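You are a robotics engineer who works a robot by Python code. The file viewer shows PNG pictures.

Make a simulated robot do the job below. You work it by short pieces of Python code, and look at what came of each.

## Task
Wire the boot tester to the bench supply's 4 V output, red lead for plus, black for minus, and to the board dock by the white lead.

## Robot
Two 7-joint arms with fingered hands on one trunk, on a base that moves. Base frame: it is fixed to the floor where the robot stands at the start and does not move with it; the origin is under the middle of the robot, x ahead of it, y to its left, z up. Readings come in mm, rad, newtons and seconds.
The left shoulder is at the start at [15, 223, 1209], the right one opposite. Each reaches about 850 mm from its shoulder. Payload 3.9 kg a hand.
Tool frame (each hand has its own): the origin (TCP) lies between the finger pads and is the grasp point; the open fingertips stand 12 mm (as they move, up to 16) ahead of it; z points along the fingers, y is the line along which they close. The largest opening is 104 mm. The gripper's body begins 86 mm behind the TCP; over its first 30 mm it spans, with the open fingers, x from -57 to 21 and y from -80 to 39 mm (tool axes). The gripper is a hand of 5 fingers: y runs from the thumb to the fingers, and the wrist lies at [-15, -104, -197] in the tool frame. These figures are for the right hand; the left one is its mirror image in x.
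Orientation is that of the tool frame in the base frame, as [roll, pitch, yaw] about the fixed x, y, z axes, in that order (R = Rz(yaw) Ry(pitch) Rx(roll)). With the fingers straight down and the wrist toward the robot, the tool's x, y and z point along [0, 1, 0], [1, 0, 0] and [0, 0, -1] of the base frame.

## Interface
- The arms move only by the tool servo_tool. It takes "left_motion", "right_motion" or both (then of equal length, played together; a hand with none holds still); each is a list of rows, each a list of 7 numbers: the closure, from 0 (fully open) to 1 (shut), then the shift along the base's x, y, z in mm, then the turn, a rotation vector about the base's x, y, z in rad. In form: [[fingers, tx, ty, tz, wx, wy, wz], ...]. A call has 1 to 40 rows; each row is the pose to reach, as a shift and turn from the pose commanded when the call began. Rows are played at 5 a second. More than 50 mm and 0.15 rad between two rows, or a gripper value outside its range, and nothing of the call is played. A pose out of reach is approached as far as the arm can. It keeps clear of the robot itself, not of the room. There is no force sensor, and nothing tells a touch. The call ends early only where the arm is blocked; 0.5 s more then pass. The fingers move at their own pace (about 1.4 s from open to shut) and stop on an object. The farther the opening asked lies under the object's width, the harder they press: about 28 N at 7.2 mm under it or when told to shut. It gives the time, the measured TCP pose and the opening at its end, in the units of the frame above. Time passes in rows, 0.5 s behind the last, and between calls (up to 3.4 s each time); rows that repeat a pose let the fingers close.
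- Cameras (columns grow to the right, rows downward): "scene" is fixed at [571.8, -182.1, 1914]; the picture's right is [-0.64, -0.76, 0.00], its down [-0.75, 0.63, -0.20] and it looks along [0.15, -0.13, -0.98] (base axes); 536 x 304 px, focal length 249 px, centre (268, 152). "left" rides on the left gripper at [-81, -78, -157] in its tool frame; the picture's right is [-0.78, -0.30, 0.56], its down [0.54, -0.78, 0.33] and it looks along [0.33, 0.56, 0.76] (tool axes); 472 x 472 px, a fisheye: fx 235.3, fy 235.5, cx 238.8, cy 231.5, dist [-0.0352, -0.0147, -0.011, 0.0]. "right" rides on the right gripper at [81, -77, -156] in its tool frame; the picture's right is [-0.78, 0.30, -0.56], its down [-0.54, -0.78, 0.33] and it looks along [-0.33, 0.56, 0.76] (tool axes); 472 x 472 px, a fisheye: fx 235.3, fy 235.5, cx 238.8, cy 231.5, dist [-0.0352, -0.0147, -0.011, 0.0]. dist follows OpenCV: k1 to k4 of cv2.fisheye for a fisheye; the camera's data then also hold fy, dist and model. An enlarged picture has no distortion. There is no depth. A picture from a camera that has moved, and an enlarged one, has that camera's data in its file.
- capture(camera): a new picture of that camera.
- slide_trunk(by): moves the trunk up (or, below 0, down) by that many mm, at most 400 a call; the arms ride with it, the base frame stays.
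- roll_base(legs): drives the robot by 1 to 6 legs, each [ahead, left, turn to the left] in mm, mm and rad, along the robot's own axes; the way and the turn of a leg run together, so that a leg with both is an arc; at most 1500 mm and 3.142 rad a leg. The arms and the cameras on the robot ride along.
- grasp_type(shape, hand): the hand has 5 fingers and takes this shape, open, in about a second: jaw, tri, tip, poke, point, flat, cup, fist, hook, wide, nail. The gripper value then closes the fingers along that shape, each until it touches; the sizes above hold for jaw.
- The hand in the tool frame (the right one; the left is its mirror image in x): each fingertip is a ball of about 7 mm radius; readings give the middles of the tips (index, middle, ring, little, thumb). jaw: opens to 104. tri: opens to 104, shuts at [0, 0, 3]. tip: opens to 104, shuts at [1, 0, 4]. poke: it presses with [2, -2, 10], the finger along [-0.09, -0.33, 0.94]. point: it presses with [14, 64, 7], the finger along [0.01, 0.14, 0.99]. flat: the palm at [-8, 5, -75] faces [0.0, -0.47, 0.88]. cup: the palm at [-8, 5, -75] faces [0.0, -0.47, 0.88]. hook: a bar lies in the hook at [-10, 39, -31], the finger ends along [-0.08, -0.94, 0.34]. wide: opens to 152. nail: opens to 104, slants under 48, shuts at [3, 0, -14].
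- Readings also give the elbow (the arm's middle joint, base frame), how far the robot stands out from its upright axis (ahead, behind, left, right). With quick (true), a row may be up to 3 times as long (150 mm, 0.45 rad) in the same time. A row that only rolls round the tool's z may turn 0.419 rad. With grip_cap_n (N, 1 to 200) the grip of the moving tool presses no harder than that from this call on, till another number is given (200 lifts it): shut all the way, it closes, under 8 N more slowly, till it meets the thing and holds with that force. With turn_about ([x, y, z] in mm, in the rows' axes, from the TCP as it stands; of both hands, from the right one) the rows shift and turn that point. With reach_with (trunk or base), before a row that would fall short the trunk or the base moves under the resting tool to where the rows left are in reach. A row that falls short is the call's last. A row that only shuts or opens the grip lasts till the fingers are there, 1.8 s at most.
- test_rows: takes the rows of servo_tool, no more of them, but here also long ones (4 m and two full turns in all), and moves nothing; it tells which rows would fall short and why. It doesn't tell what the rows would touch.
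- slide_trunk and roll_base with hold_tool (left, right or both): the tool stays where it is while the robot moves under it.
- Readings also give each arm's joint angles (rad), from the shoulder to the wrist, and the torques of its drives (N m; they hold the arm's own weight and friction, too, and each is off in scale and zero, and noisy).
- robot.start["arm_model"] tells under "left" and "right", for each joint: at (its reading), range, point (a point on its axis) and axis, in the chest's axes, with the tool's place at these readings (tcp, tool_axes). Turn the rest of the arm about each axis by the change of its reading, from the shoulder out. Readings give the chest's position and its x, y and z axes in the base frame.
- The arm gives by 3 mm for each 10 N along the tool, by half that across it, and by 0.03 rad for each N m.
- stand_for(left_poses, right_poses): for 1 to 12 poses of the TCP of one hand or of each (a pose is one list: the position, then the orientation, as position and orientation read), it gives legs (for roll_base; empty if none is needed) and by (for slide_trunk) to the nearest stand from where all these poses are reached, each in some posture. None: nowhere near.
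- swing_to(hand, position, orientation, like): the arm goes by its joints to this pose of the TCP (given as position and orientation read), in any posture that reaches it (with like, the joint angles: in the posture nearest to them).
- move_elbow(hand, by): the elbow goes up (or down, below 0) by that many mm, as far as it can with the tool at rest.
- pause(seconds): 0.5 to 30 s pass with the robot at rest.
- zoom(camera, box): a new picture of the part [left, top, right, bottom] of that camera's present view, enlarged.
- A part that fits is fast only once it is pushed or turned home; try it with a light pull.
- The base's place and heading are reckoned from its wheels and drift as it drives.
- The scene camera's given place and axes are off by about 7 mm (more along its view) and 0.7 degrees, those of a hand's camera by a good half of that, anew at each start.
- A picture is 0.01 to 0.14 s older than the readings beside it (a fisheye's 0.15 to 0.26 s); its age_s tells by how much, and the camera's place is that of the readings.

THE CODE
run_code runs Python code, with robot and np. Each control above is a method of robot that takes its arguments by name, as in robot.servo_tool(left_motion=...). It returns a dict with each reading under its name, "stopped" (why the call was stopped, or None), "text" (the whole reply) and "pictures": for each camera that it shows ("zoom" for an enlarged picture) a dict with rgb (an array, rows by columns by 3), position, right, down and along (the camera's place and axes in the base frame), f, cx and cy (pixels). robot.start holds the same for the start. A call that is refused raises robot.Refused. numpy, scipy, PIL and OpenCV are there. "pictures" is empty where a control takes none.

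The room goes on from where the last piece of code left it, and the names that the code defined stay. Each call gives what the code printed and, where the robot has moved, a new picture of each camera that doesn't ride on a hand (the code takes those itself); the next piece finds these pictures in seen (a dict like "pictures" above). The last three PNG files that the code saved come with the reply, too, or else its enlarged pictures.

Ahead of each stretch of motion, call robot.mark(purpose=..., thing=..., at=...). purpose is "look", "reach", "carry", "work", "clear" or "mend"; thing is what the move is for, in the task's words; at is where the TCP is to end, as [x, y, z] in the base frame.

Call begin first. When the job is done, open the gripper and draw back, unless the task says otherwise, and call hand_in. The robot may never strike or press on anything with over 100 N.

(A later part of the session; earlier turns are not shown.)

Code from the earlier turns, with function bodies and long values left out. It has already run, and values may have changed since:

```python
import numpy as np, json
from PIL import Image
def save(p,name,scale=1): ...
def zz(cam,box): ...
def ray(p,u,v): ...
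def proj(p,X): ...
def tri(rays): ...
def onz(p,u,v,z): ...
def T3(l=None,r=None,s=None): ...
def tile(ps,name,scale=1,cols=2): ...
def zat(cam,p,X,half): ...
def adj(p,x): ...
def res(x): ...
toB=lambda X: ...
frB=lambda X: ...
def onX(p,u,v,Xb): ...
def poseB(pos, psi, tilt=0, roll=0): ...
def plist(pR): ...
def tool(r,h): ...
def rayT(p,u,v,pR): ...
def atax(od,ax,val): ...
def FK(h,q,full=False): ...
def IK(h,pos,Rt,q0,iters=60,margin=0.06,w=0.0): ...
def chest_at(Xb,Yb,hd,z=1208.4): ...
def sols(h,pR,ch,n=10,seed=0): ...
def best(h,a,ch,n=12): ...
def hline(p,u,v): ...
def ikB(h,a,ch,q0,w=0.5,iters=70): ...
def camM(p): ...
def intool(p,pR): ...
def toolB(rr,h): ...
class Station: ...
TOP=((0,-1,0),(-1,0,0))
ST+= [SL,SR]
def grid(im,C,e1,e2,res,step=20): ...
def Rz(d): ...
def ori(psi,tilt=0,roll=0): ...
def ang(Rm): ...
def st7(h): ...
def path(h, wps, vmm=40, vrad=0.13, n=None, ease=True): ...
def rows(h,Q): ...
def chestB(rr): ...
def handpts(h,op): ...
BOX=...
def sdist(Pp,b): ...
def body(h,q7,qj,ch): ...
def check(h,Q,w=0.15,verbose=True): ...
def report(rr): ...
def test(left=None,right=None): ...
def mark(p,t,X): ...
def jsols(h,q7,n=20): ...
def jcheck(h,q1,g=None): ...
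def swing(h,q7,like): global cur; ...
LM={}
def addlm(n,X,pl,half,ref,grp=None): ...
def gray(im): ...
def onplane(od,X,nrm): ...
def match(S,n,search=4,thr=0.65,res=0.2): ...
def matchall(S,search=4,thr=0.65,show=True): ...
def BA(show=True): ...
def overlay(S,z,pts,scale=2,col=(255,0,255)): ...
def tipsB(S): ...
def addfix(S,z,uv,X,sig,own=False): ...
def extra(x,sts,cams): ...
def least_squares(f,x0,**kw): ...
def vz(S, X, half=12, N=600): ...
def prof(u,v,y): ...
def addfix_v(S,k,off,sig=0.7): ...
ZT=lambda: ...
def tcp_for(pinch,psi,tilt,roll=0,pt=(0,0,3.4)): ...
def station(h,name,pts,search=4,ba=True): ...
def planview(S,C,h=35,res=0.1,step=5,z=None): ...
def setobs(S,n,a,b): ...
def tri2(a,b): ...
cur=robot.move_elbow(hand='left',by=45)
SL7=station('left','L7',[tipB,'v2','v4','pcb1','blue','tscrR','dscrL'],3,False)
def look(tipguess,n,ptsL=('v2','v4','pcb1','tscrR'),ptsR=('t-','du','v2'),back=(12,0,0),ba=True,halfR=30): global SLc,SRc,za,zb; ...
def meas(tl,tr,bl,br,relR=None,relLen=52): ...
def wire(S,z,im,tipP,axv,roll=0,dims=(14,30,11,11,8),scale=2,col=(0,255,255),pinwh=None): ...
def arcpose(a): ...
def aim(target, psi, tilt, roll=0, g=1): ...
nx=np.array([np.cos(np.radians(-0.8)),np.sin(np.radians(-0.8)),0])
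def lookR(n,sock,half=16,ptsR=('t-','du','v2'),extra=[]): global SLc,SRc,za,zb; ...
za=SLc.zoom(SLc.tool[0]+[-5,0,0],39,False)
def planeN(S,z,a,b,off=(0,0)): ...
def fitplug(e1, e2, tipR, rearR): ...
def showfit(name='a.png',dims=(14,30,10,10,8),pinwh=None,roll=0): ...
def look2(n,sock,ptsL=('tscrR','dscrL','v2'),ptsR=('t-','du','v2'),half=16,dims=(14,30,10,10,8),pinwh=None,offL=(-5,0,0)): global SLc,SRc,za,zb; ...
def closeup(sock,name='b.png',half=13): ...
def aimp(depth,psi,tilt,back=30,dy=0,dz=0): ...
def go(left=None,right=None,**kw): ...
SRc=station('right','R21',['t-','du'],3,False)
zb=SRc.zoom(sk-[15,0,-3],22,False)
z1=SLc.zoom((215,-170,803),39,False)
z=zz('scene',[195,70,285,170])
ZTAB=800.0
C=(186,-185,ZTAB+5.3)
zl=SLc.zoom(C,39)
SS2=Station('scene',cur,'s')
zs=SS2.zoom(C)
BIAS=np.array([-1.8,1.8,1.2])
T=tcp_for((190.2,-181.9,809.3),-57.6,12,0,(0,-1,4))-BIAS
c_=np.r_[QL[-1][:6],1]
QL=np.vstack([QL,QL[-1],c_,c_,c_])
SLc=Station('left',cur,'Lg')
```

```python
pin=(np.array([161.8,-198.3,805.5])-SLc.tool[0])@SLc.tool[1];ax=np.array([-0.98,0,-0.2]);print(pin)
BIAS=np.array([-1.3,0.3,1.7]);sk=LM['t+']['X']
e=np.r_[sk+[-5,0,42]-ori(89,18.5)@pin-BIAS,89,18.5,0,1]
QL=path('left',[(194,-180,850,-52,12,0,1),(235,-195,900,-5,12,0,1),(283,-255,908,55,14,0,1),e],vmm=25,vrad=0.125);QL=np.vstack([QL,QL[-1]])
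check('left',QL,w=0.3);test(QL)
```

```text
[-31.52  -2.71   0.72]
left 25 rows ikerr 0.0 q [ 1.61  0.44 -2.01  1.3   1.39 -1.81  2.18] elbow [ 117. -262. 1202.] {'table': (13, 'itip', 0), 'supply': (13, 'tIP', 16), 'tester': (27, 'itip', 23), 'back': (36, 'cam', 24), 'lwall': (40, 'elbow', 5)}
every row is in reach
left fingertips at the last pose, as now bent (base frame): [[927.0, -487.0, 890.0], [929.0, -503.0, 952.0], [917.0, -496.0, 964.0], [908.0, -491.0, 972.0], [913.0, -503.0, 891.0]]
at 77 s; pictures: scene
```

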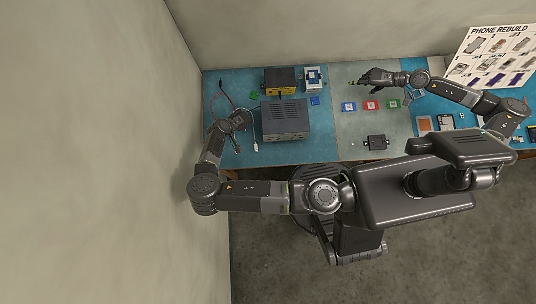

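```python
pin=np.array([-33.,-2,-1]);e=np.r_[sk+[-5,0,44]-ori(89,18.5)@pin-BIAS,89,18.5,0,1]
QL=path('left',[(194,-180,850,-52,12,0,1),(235,-192,900,-5,12,0,1),(286,-250,910,55,14,0,1),e],vmm=25,vrad=0.125);QL=np.vstack([QL,QL[-1]])
mark('carry','red lead',(310,-326,846))
go(left=QL)
look(sk+[-5,0,44],23,ptsL=('v2','v4','tscrR','dscrL','scA'))
save(SLc.base,'b.png',2)
```

```text
left at [ 292.43 -321.98  893.9 ] ang [89.18 18.51 -0.25] err [-0.89  1.92  0.17] open 5.9 q [ 1.61  0.47 -1.97  1.35  1.37 -1.84  2.2 ] elb [ 113. -254. 1195.]
right at [ 289.86 -722.25  893.5 ] ang [ 72.16  -0.06 -24.79] err [ 1.86 -0.25 -1.5 ] open 103.9 q [ 0.88  1.06 -1.23  1.9  -1.27  0.44  2.32] elb [   56. -1122.  1087.]
t 83.5 stopped None chest [-179.15 -649.6  1199.7 ] tipsL [[-1.0, 9.4, 4.1], [-0.3, -12.8, 2.5]]
tau [22.84, 2.03, 4.78, -1.6, -0.34, -0.84, -0.02]
L23 matched ['v2']
R23 matched ['pcb1', 'pcb2', 't-', 'tu', 'tB', 'tR', 'du', 'dB', 'dK']
cost 132.6
left [ 0.16  0.79 -8.9   3.71 -0.41 -0.86]
right [ -0.64   2.11 -11.77  -2.01  -4.41   1.88]
scene [-6.28  1.1  -1.77  5.04  3.53 19.54]
L23 [ 1.19  0.82 -0.73 -1.17  0.78 -1.03] {} 1
R23 [-0.33  0.08  0.2  -0.81 -0.4  -0.11] {} 9
{'t+': [328.5, -326.2, 842.1], 't-': [327.9, -368.1, 842.1], 'tu': [327.0, -414.9, 842.1], 'du': [325.2, -528.0, 842.2], '4+': [103.8, -402.4, 833.6], '4-': [103.4, -444.9, 833.6], 'v1': [231.9, -302.9, 925.1], 'v2': [230.8, -443.0, 925.1], 'scA': [406.6, -217.4, 799.7], 'chip': [368.5, -596.6, 800.7], 'tscrL': [379.8, -290.5, 805.8]}
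at 84 s; pictures: scene, a.png, b.png
```

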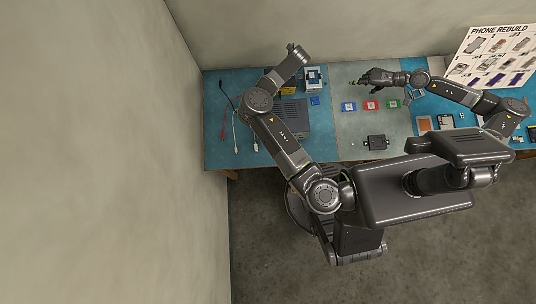

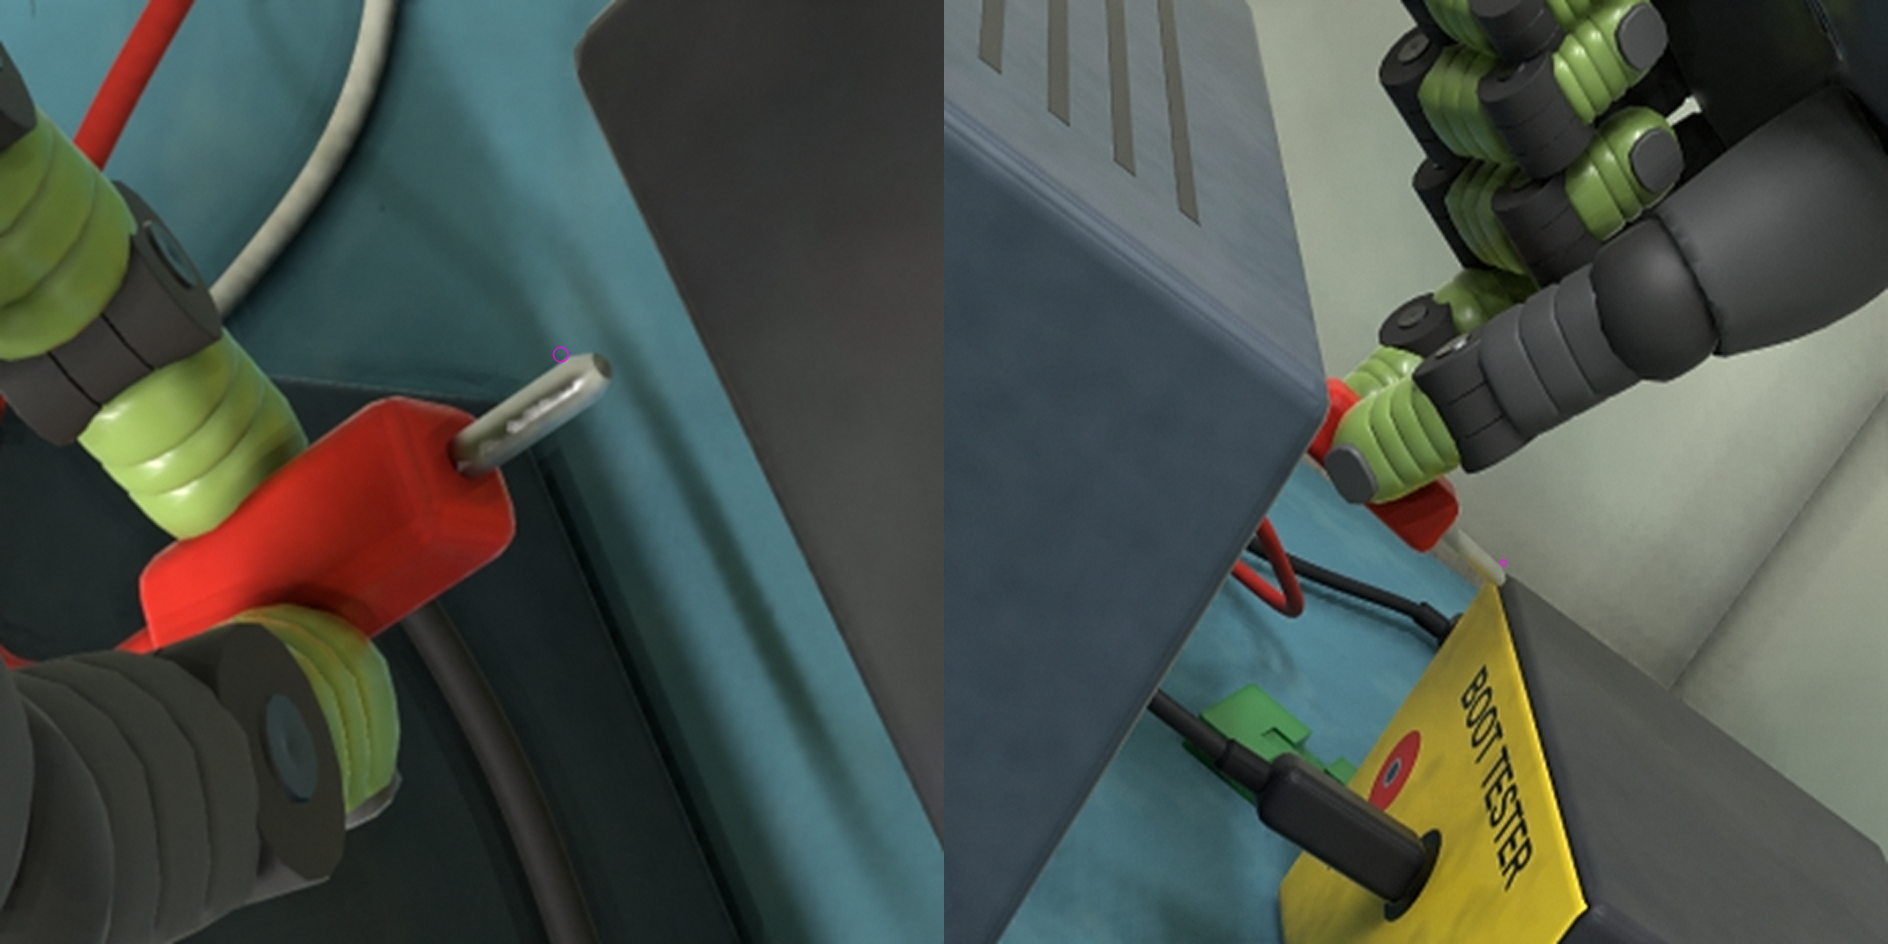

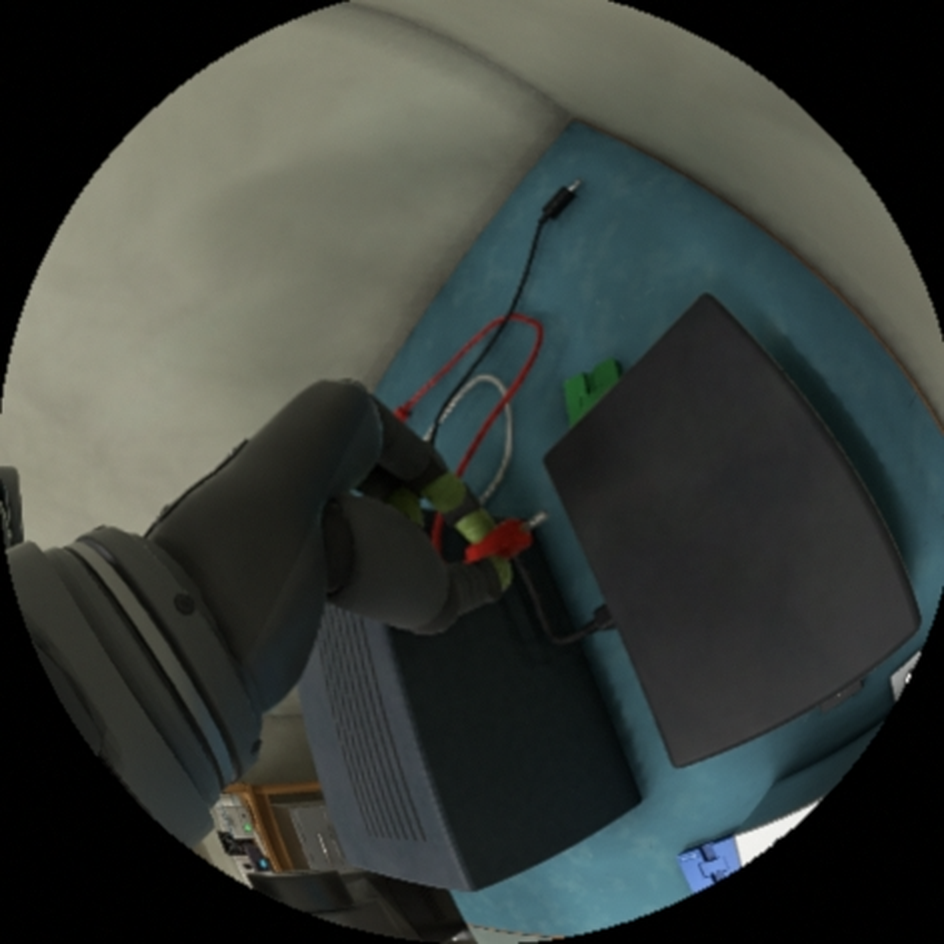

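```python
for n,X in dict(cFL=(331,-305,880),cFR=(329.5,-441,880),cBL=(427.5,-305.5,880),cBR=(426,-442,880)).items():
    addlm(n,X,TOP,6,SL7)
cs=['cFL','cFR','cBL','cBR']
SLc.cover([LM[n]['X'] for n in cs+['v4']]);matchall(SLc,4,0.6)
for S in ST:
    if S.cam=='left' and S is not SLc and S is not SL7:
        o=[match(S,n,3,0.75) for n in cs];o=[t for t in o if t]
        if o:print(S.name,o)
BA(2)
tipW,pin,ax=meas((602,366),(1502,579),(467,456),(1445,538),(1315,420))
```

```text
L23 [('v2', -0.1, 0.2, 0.98), ('v4', -0.1, -0.1, 0.94), ('scA', -1.2, 0.8, 0.86), ('scC', 'x', 0.44), ('scE', 'x', 0.19), ('green', 'x', 0.15), ('tscrR', 'x', 0.52), ('cFL', -0.8, 0.1, 0.98), ('cFR', -1.3, -0.2, 0.96), ('cBL', -0.8, -0.0, 0.98)]
L1 [('cFL', 'x', 0.5), ('cFR', 'x', 0.32)]
L2 [('cFL', 'x', 0.85), ('cBL', 'x', 0.32)]
L8 [('cBR', 'x', 0.52)]
L9 [('cBR', 0.5, -0.7, 0.89)]
L11 [('cBR', 'x', 0.48)]
L12 [('cBR', 0.8, -2.5, 0.81)]
L14 [('cBR', 'x', 0.55)]
L15 [('cBR', 'x', 0.6)]
L16 [('cBR', 'x', 0.39)]
L17 [('cBR', 'x', 0.47)]
L18 [('cBR', 'x', 0.47)]
L19 [('cBR', 'x', 0.44)]
L21 [('cBL', 0.1, -0.2, 0.95), ('cBR', -0.1, 0.3, 0.93)]
L22 [('cFL', 'x', 0.18), ('cFR', 'x', 0.57), ('cBR', 'x', 0.53)]
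cost 153.7
left [ 0.25  0.9  -8.87  4.11 -0.61 -0.48]
right [ -0.68   2.08 -11.72  -2.07  -4.33   1.91]
scene [-6.22  0.94 -1.95  4.89  3.41 19.63]
L23 [ 1.5   0.81 -1.03 -0.97  1.41  0.44] {} 6
R23 [-0.33  0.08  0.2  -0.81 -0.4  -0.11] {} 9
{'t+': [328.6, -326.1, 842.0], 't-': [328.0, -368.1, 842.1], 'tu': [327.1, -414.8, 842.1], 'du': [325.2, -528.0, 842.2], '4+': [103.8, -402.4, 833.6], '4-': [103.4, -444.8, 833.6], 'v1': [232.0, -302.9, 925.1], 'v2': [230.8, -443.0, 925.0], 'scA': [406.5, -217.4, 800.0], 'chip': [368.5, -596.6, 800.7], 'tscrL': [379.7, -290.4, 806.0]}
tip (array([ 324.78, -327.73,  883.54]), [0.3, 0.3]) len 12.8 yaw -4.0 pitch -2.0
  long: len 41.2 pitch -3.9
  in tool [-34.03  -5.33  -0.49] [-0.97 -0.06 -0.25] gamma 14.6
at 84 s; pictures: 368_zoom.png
```

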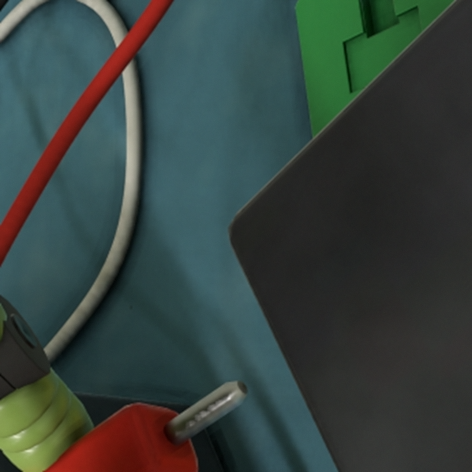

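```python
sk=LM['t+']['X']
e=aim(sk-2.5*nx,91,18);m=aim(sk-3.2*nx+[0,0,22],90,18.5)
QL=path('left',[m,e],vmm=10,vrad=0.04);QL=np.vstack([QL,QL[-1]]);check('left',QL)
go(left=QL)
look2(24,'t+',ptsL=('cFL','cFR','cBL','v2'));cu=closeup('t+')
```

```text
left 8 rows ikerr 0.0 q [ 1.52  0.44 -1.97  1.26  1.34 -1.79  2.22] elbow [ 119. -265. 1169.] {'table': (42, 'itip', 6), 'supply': (3, 'lPIP', 5), 'tester': (14, 'tMCP', 6), 'back': (35, 'cam', 7), 'green': (57, 'iDIP', 6)}
left at [ 293.69 -322.17  852.4 ] ang [91.12 18.22 -0.09] err [-0.66  1.22  0.47] open 6.1 q [ 1.52  0.45 -1.97  1.27  1.34 -1.79  2.22] elb [ 118. -264. 1169.]
right at [ 289.92 -722.33  893.5 ] ang [ 72.16  -0.06 -24.79] err [ 1.92 -0.33 -1.5 ] open 103.9 q [ 0.88  1.06 -1.23  1.9  -1.27  0.44  2.32] elb [   56. -1122.  1087.]
t 85.3 stopped None chest [-179.01 -649.62 1199.7 ] tipsL [[-1.0, 9.4, 4.1], [-0.3, -12.8, 2.5]]
tau [22.92, 1.31, 4.87, -2.03, -0.12, -0.95, -0.07]
L24 matched ['v2', 'v4', 'scA', 'cBL']
R24 matched ['pcb1', 'pcb2', 't-', 'tu', 'tB', 'tR', 'du', 'dB', 'dK']
pred rel socket [-2.34 -0.72  0.22]
at 86 s; pictures: scene, a.png, b.png
```

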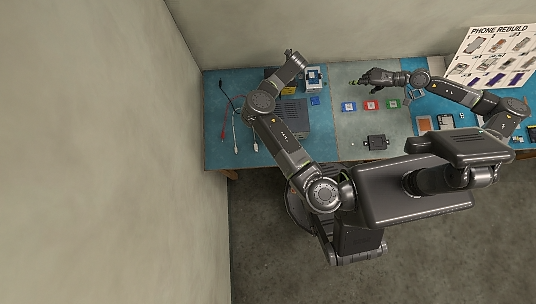

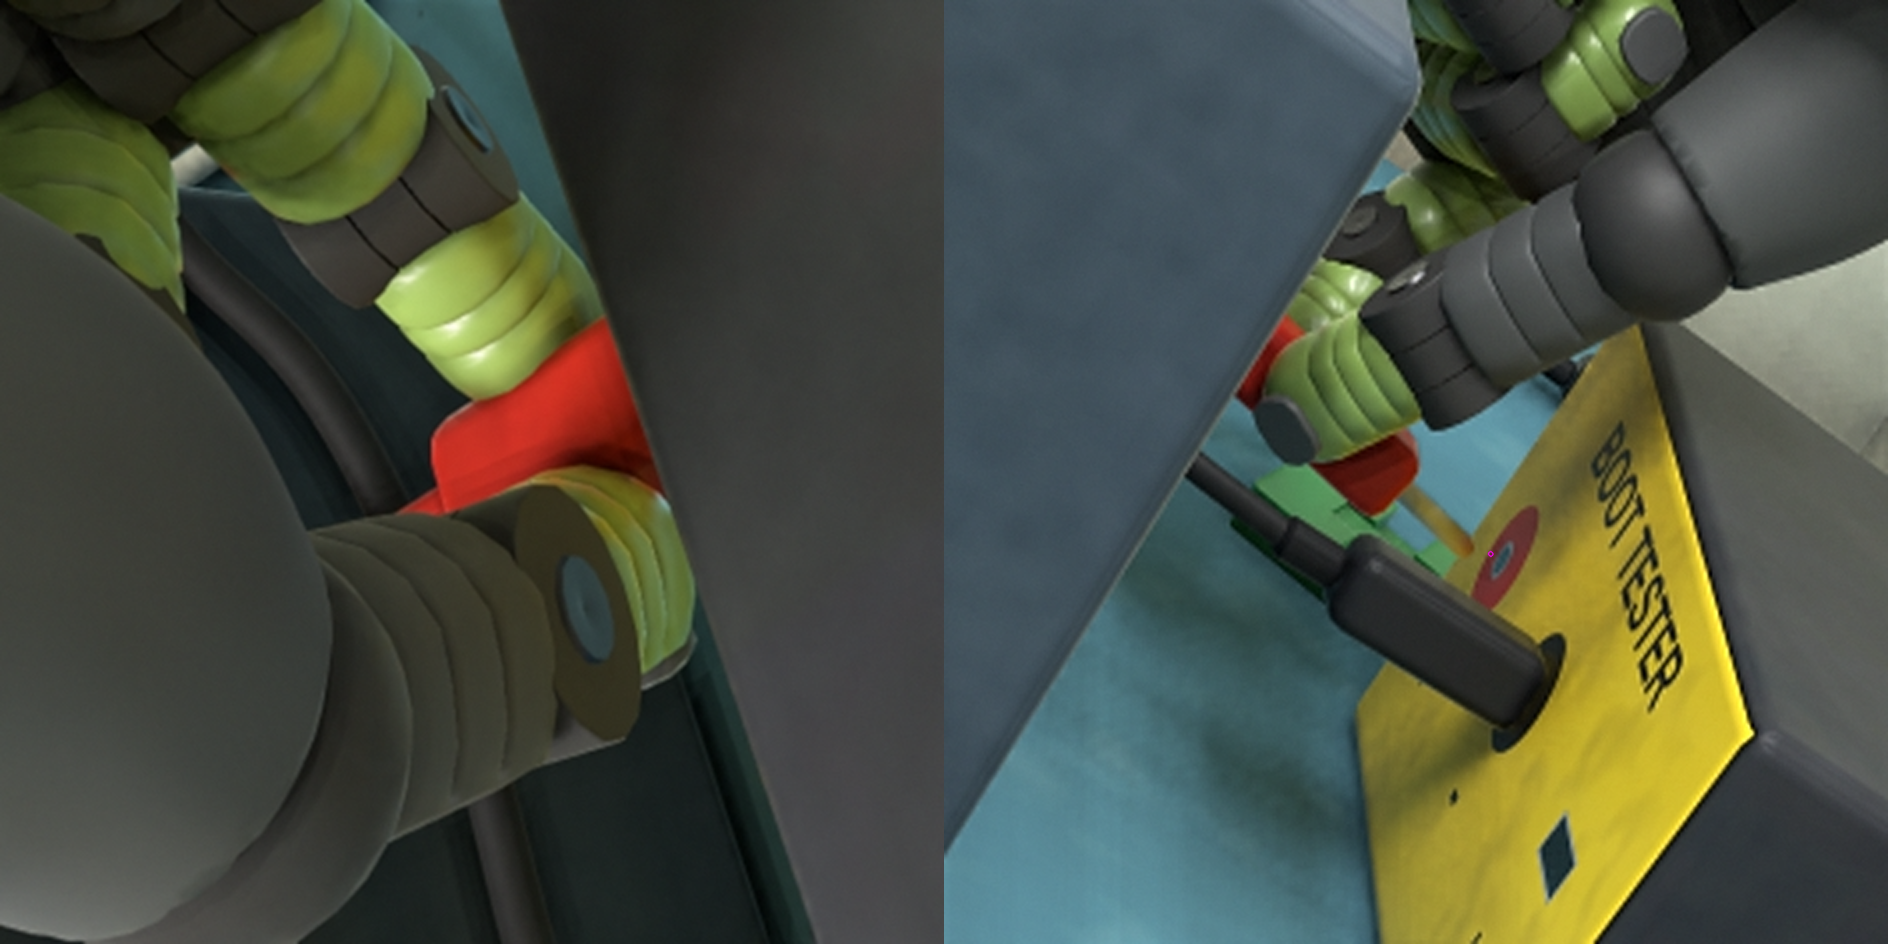

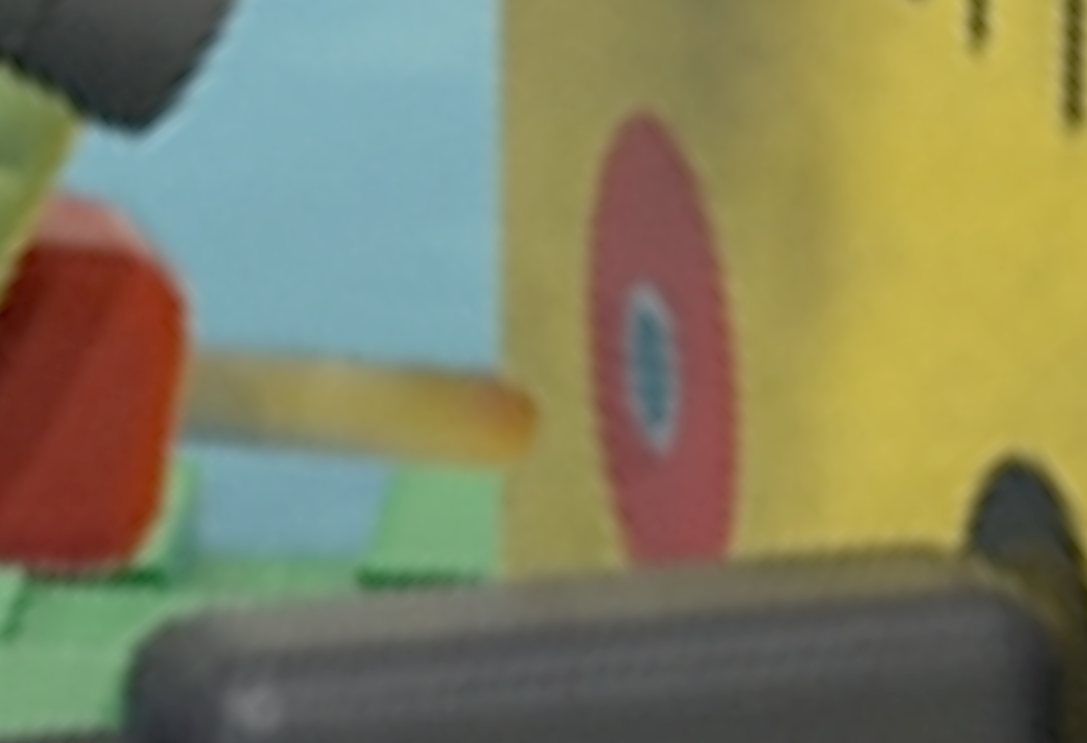

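```python
def fitplug2(e1,tipR,rearR,hw=6.3,side=1):
    oL=SLc.pose()[0];n1=planeN(SLc,za,*e1);nR=planeN(SRc,zb,tipR,rearR,(944,0))
    inside=SLc.ray(za,(e1[0][0]+30*side)/2,(e1[0][1]+60*side)/2)[1];n1*=np.sign(n1@inside)
    axv=np.cross(n1,nR);axv/=np.linalg.norm(axv);axv*=np.sign(axv[0])
    t=onplane(SRc.ray(zb,*((np.array(tipR)-[944,0])/2)),oL+hw*n1,n1)
    print('tip',t,'rel',t-sk,'yaw',round(np.degrees(np.arctan2(axv[1],axv[0])),1),'pitch',round(np.degrees(np.arcsin(axv[2])),1))
    return t,(t-SLc.tool[0])@SLc.tool[1],axv@SLc.tool[1]
tR=cu(538,424);bR=cu(180,393);print(tR,bR)
tipW,pin,ax=fitplug2(((447,418),(605,318)),tR,bR);print(pin,ax,SLc.n);showfit(dims=(13,29.5,10,10,8))
```

```text
[1471.94  553.74] [1404.13  490.15]
tip [ 324.75 -324.47  839.93] rel [-3.84  1.65 -2.09] yaw -2.9 pitch -9.6
[-33.35  -2.93   2.14] [-0.99 -0.07 -0.15] [-0.41 -0.17  0.62  0.    0.    0.  ]
at 86 s; pictures: a.png
```

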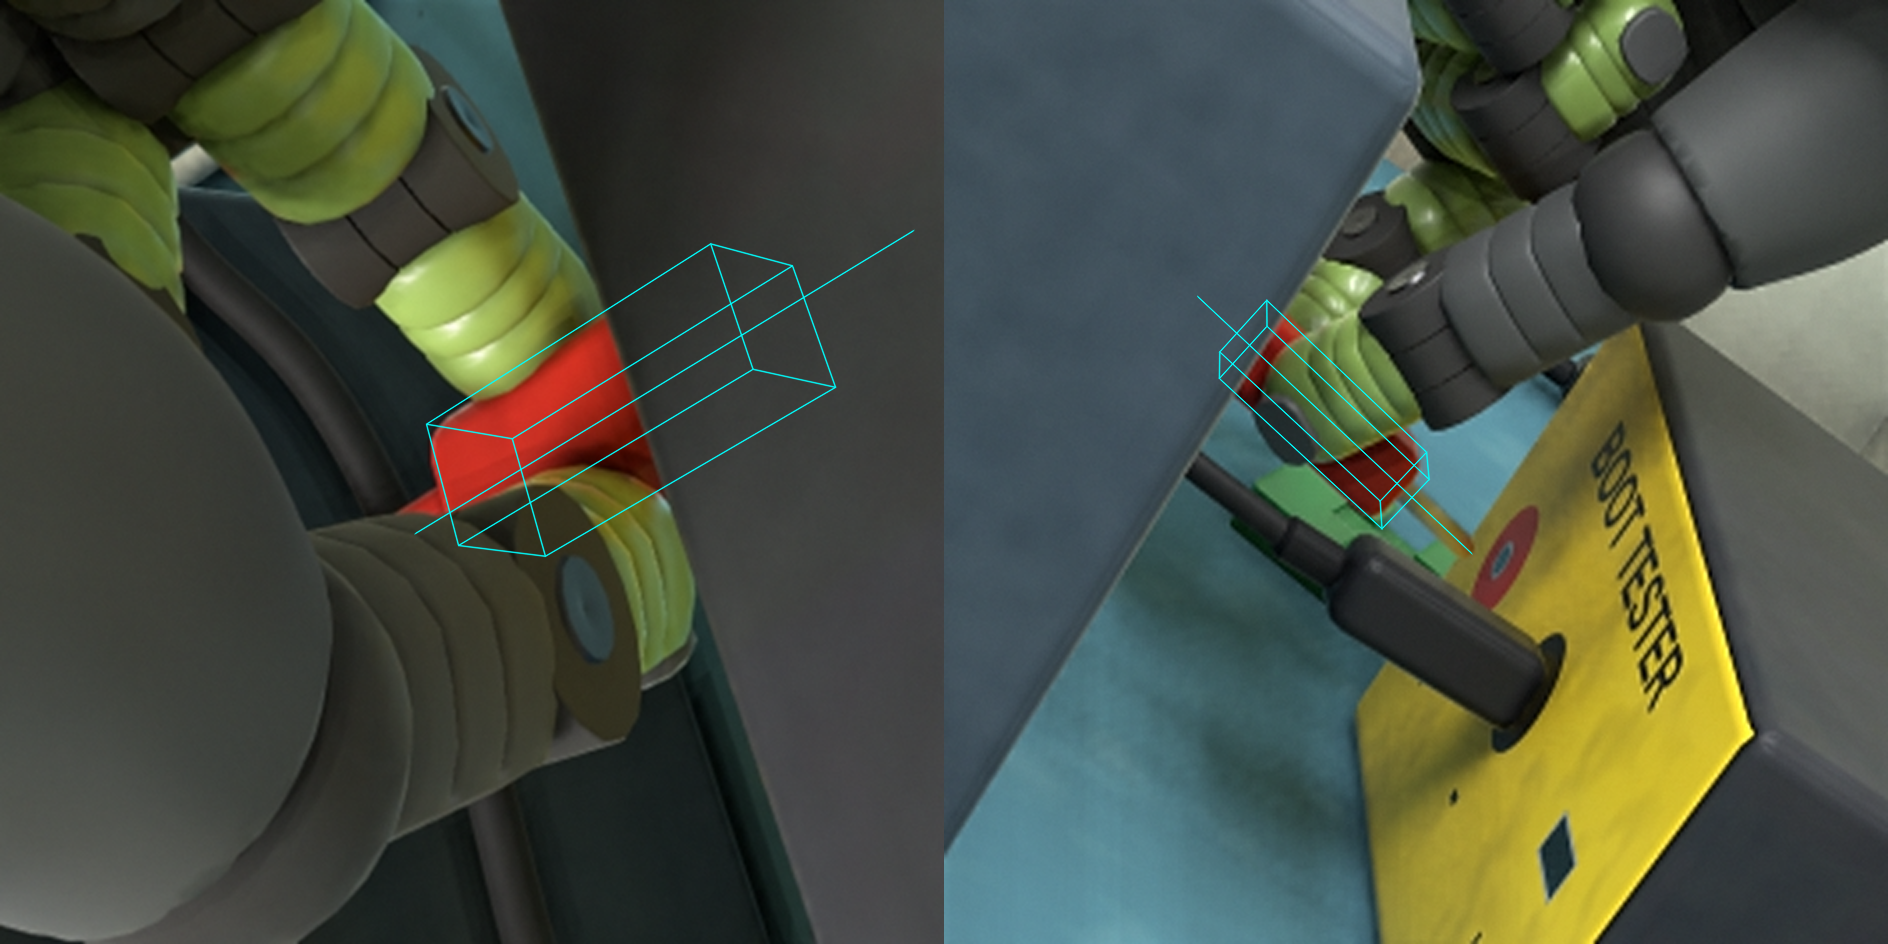

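```python
e=aim(sk-1.2*nx+[0,0.3,0],91.5,15.5);q0=st7('left')
QL=np.array([q0+(e-q0)*t for t in(.5,.9,1,1)]);check('left',QL)
go(left=QL)
look2(25,'t+',ptsL=('cFL','cFR','cBL','v2'));cu=closeup('t+')
```

```text
left 4 rows ikerr 0.0 q [ 1.52  0.45 -1.95  1.29  1.31 -1.78  2.26] elbow [ 117. -260. 1168.] {'table': (42, 'itip', 0), 'supply': (3, 'lPIP', 3), 'tester': (15, 'tIP', 3), 'back': (36, 'cam', 0), 'green': (58, 'itip', 0)}
left at [ 294.86 -324.78  854.7 ] ang [91.54 15.53 -0.03] err [-1.59  0.22  2.04] open 6.1 q [ 1.52  0.46 -1.96  1.31  1.32 -1.77  2.27] elb [ 115. -258. 1172.]
right at [ 289.86 -722.25  893.5 ] ang [ 72.16  -0.06 -24.79] err [ 1.86 -0.25 -1.5 ] open 103.9 q [ 0.88  1.06 -1.23  1.9  -1.27  0.44  2.32] elb [   56. -1122.  1087.]
t 86.8 stopped None chest [-179.15 -649.6  1199.7 ] tipsL [[-1.0, 9.4, 4.1], [-0.3, -12.8, 2.5]]
tau [22.6, 2.03, 4.85, -1.77, -0.22, -0.88, -0.05]
L25 matched ['scA', 'cFL', 'cFR', 'cBL']
R25 matched ['pcb1', 'pcb2', 't-', 'tu', 'tB', 'tR', 'du', 'dB', 'dK']
pred rel socket [-2.14 -0.71  1.66]
at 87 s; pictures: scene, a.png, b.png
```

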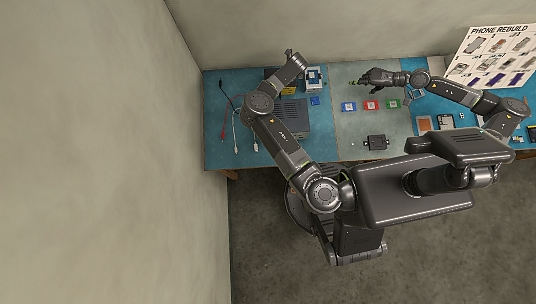

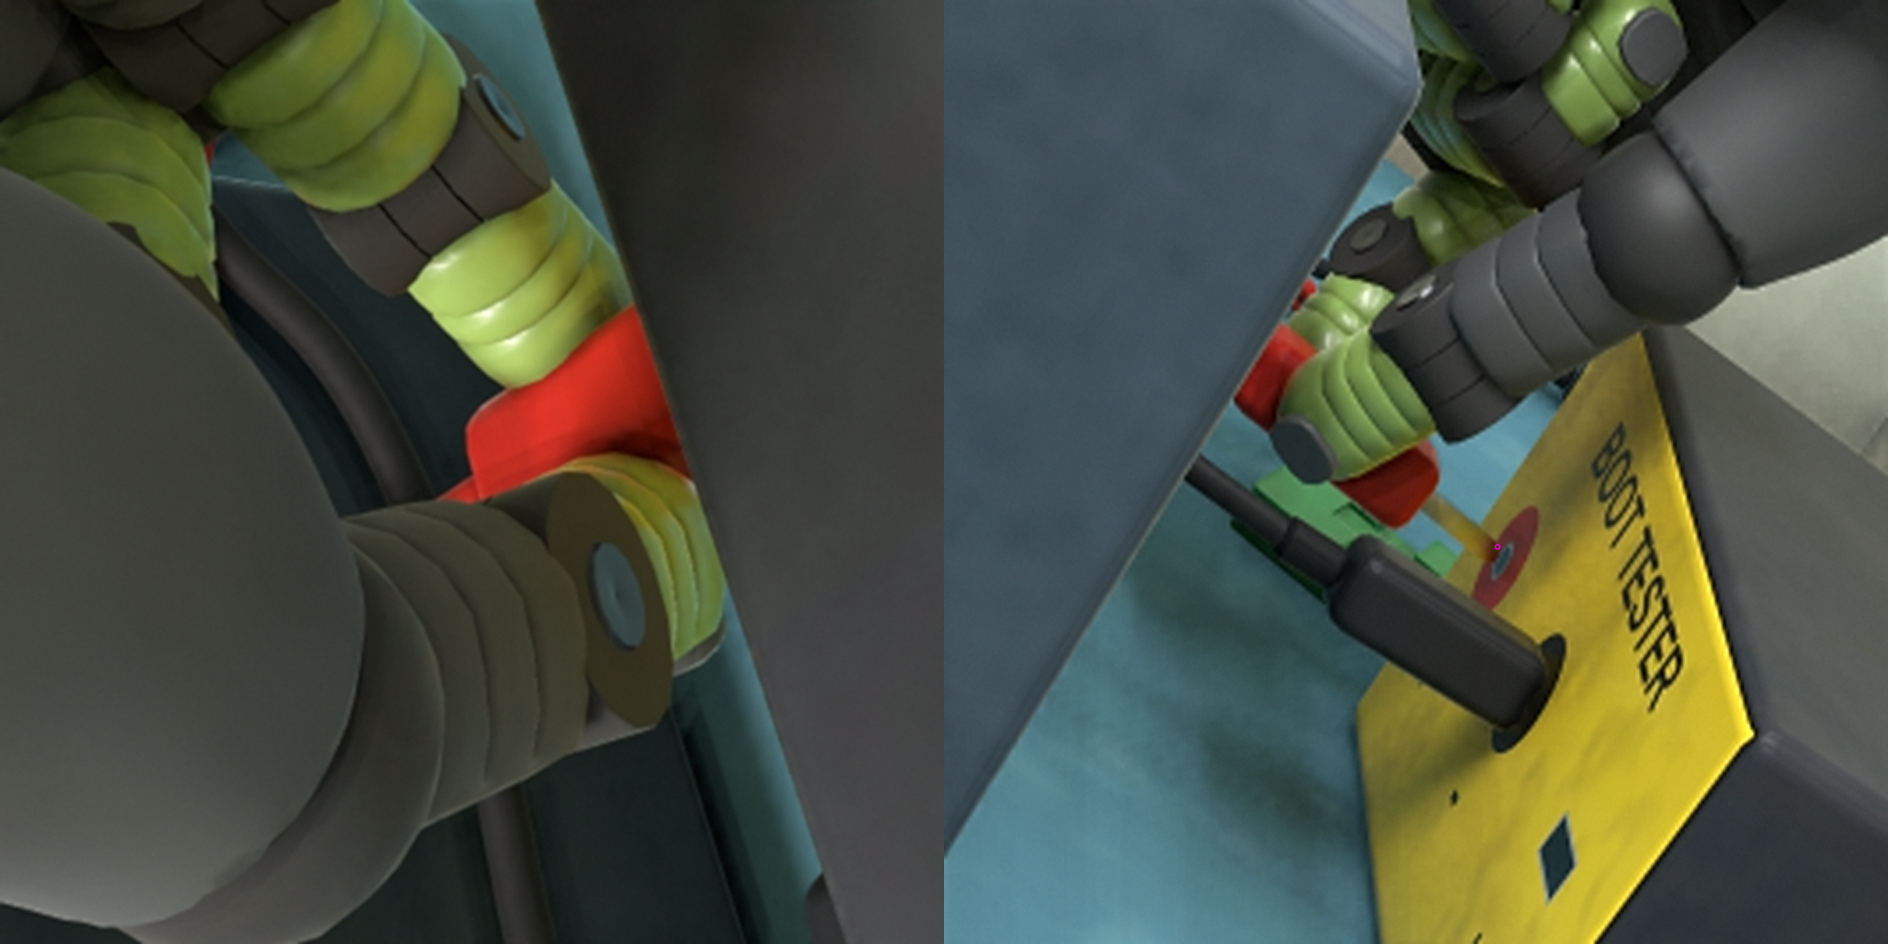

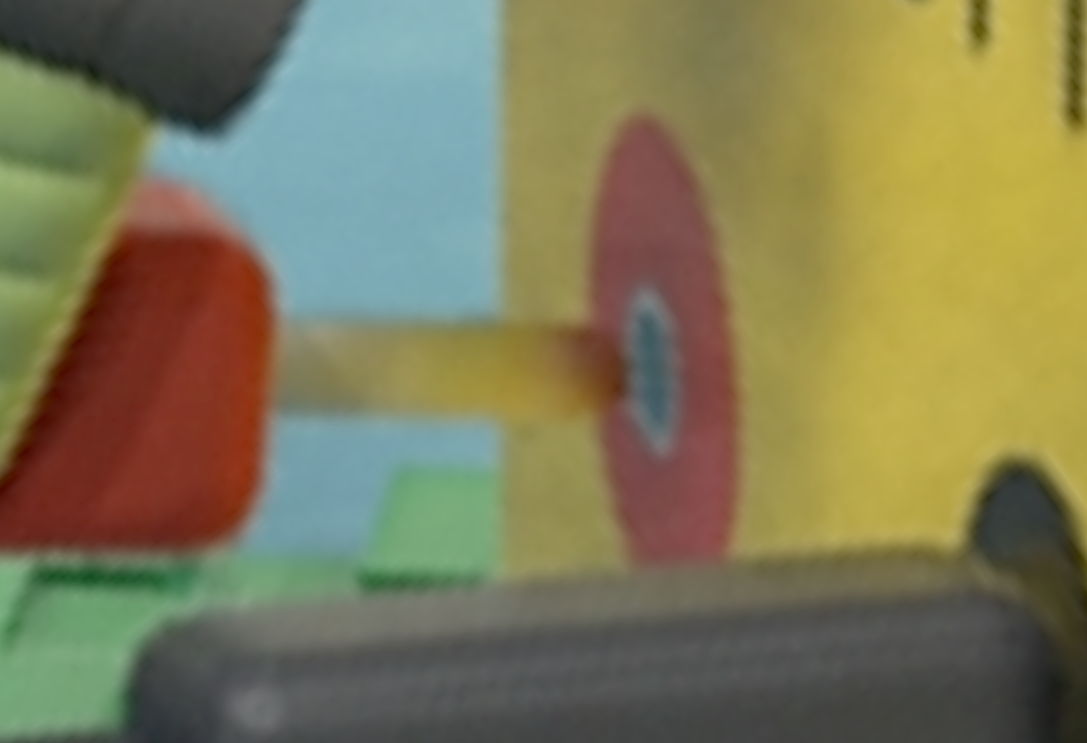

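```python
tipW,pin,ax=fitplug2(((481,406),(635,306)),cu(628,376),cu(275,366));print(pin,ax)
assert np.abs((tipW-sk)[1:]).max()<1.3
QL=np.array([aim(sk-0.6*nx,91.5,15),aim(sk+1.8*nx,91.5,13.5),aim(sk+4.3*nx,91.5,11.5),aim(sk+4.3*nx,91.5,11.5)]);check('left',QL)
mark('work','red lead',QL[-1]+[10,0,0,0,0,0,0])
go(left=QL)
look2(26,'t+',ptsL=('cFL','cFR','cBL'));cu=closeup('t+')
```

```text
tip [ 327.57 -326.09  841.95] rel [-1.02  0.03 -0.08] yaw -2.1 pitch -6.4
[-34.88  -2.2    3.55] [-0.99 -0.06 -0.16]
left 4 rows ikerr 0.0 q [ 1.5   0.48 -1.92  1.34  1.25 -1.76  2.32] elbow [ 112. -253. 1165.] {'table': (40, 'itip', 2), 'supply': (3, 'lPIP', 0), 'tester': (12, 'tIP', 2), 'back': (39, 'cam', 0), 'green': (56, 'itip', 2)}
left at [ 300.69 -323.59  852.2 ] ang [91.6  11.57 -0.31] err [-0.26  1.53  1.77] open 6.1 q [ 1.52  0.48 -1.96  1.35  1.28 -1.74  2.33] elb [ 113. -254. 1172.]
right at [ 289.53 -722.13  893.7 ] ang [ 72.16  -0.06 -24.79] err [ 1.53 -0.13 -1.3 ] open 103.9 q [ 0.88  1.06 -1.23  1.9  -1.27  0.44  2.32] elb [   56. -1122.  1087.]
t 87.7 stopped None chest [-179.57 -649.54 1199.7 ] tipsL [[-1.0, 9.4, 4.1], [0.0, -12.0, 2.6]]
tau [22.27, 1.54, 5.02, -1.82, -0.7, -0.59, 0.0]
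L26 matched ['scA', 'cFL', 'cFR', 'cBL']
R26 matched ['v1', 'v2', 'v3', 'v4', 'pcb1', 'pcb2', 't-', 'tu', 'tB', 'tR', 'du', 'dB', 'dK']
pred rel socket [ 5.52  1.29 -0.3 ]
at 88 s; pictures: scene, a.png, b.png
```

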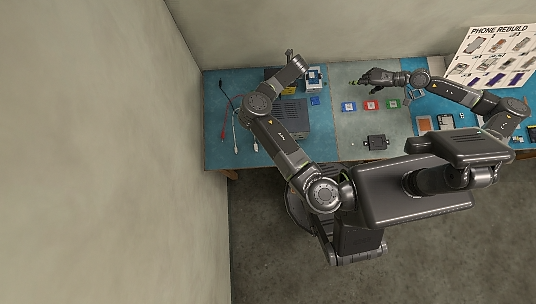

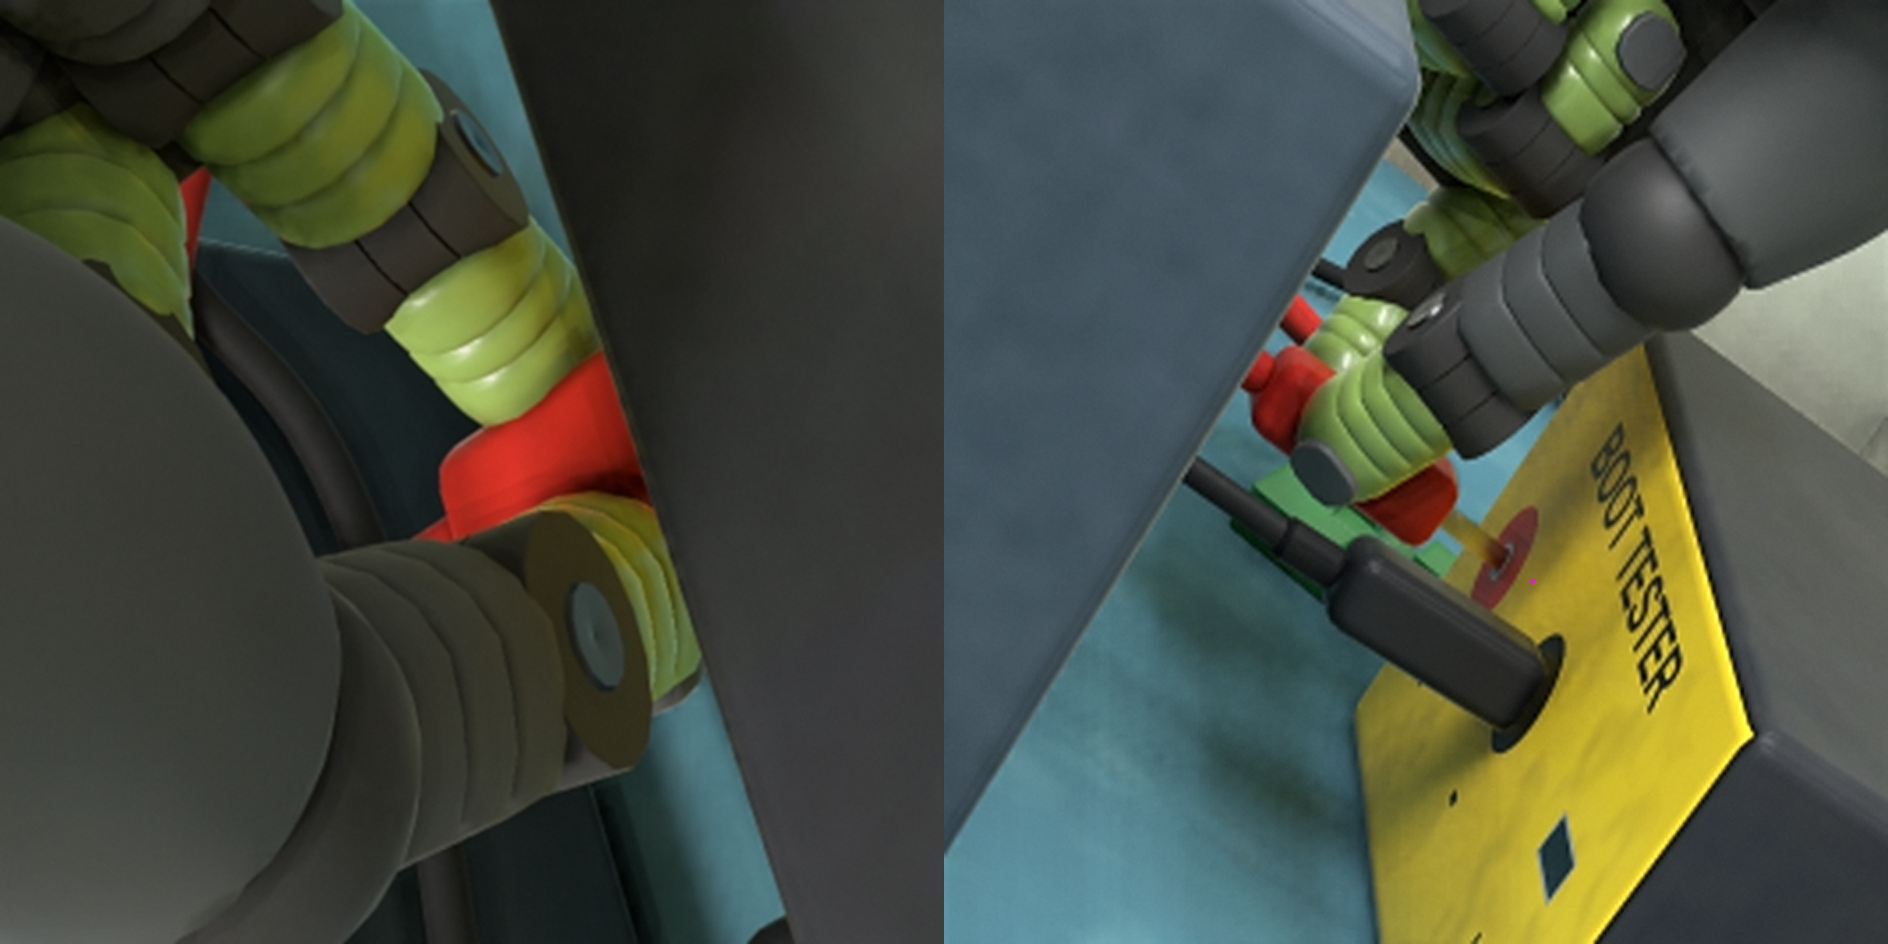

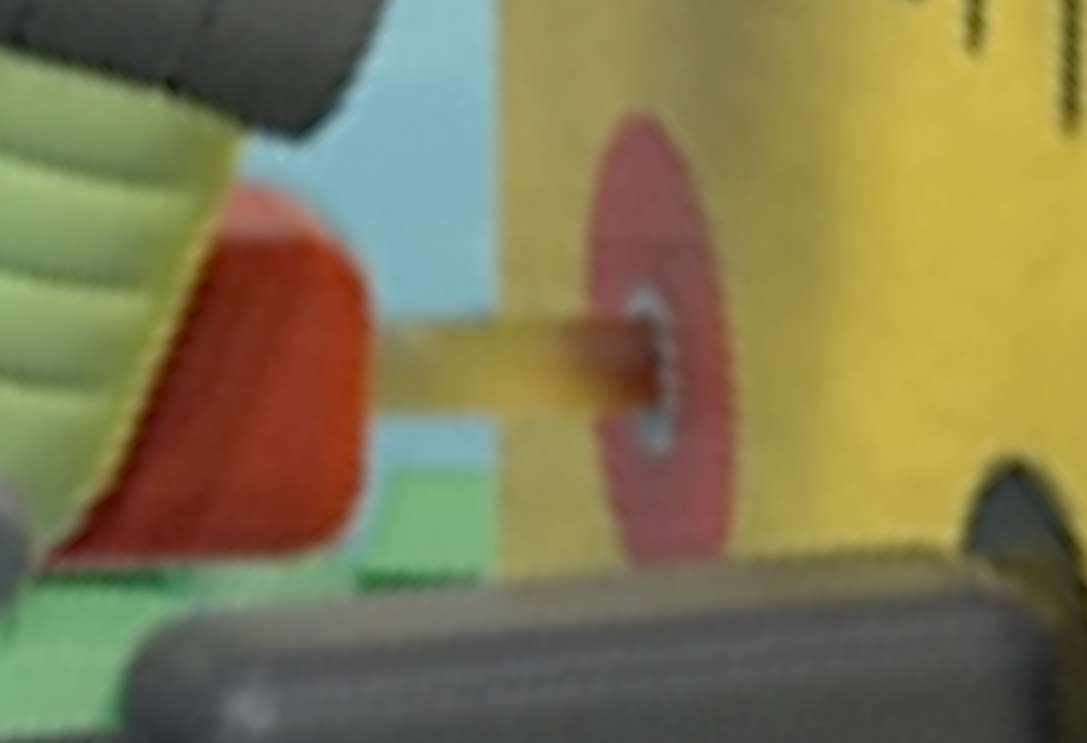

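```python
q0=st7('left')
QL=np.array([q0+[2,-0.3,-0.8,0,-1.2,0,0],q0+[4.5,-0.4,-1.5,0,-2.4,0,0]])
go(left=QL,grip_cap_n=16)
QL=np.array([q0+[7.5,-0.4,-1.8,0,-3.4,0,0],q0+[11,-0.5,-2,0,-4.4,0,0],q0+[14.5,-0.5,-2.1,0,-5.3,0,0],q0+[17.5,-0.5,-2.2,0,-6,0,0],q0+[20,-0.5,-2.2,0,-6.5,0,0],q0+[20,-0.5,-2.2,0,-6.5,0,0],q0+[20,-0.5,-2.2,0,-6.5,0,0]])
go(left=QL,grip_cap_n=22)
look2(27,'t+',ptsL=('cFL','cFR','cBL'));cu=closeup('t+')
```

```text
left at [ 302.79 -324.41  849.2 ] ang [91.6   9.28 -0.03] err [-2.67  1.11  0.27] open 4.9 q [ 1.52  0.49 -1.96  1.38  1.25 -1.72  2.37] elb [ 110. -252. 1172.]
right at [ 289.71 -721.87  893.6 ] ang [ 72.16  -0.06 -24.79] err [ 1.71  0.13 -1.4 ] open 103.9 q [ 0.88  1.06 -1.23  1.9  -1.27  0.44  2.32] elb [   56. -1122.  1087.]
t 88.5 stopped None chest [-179.67 -648.74 1199.9 ] tipsL [[-2.8, 9.5, 4.7], [-0.1, -9.6, 1.8]]
tau [22.51, 1.19, 5.57, -1.64, -0.82, -0.2, 0.03]
left at [ 312.71 -324.56  849.6 ] ang [91.85  5.39  0.09] err [-8.25  1.06  1.37] open 4.0 q [ 1.53  0.49 -1.98  1.38  1.23 -1.68  2.41] elb [ 110. -253. 1174.]
right at [ 286.61 -722.04  894.8 ] ang [ 72.27  -0.19 -24.84] err [-1.39 -0.04 -0.2 ] open 103.9 q [ 0.88  1.06 -1.23  1.9  -1.27  0.44  2.32] elb [   56. -1122.  1087.]
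t 90.1 stopped None chest [-180.27 -648.93 1201.2 ] tipsL [[-0.8, 10.1, 5.5], [2.5, -9.7, 2.2]]
tau [27.59, -0.17, 8.22, -3.16, -3.16, 1.15, 0.44]
L27 matched ['scA', 'cFR', 'cBL']
R27 matched ['v2', 'v4', 'pcb1', 'pcb2', 't-', 'tu', 'tB', 'tR', 'du', 'dB', 'dK']
pred rel socket [18.49  0.41  0.8 ]
at 90 s; pictures: scene, a.png, b.png
```

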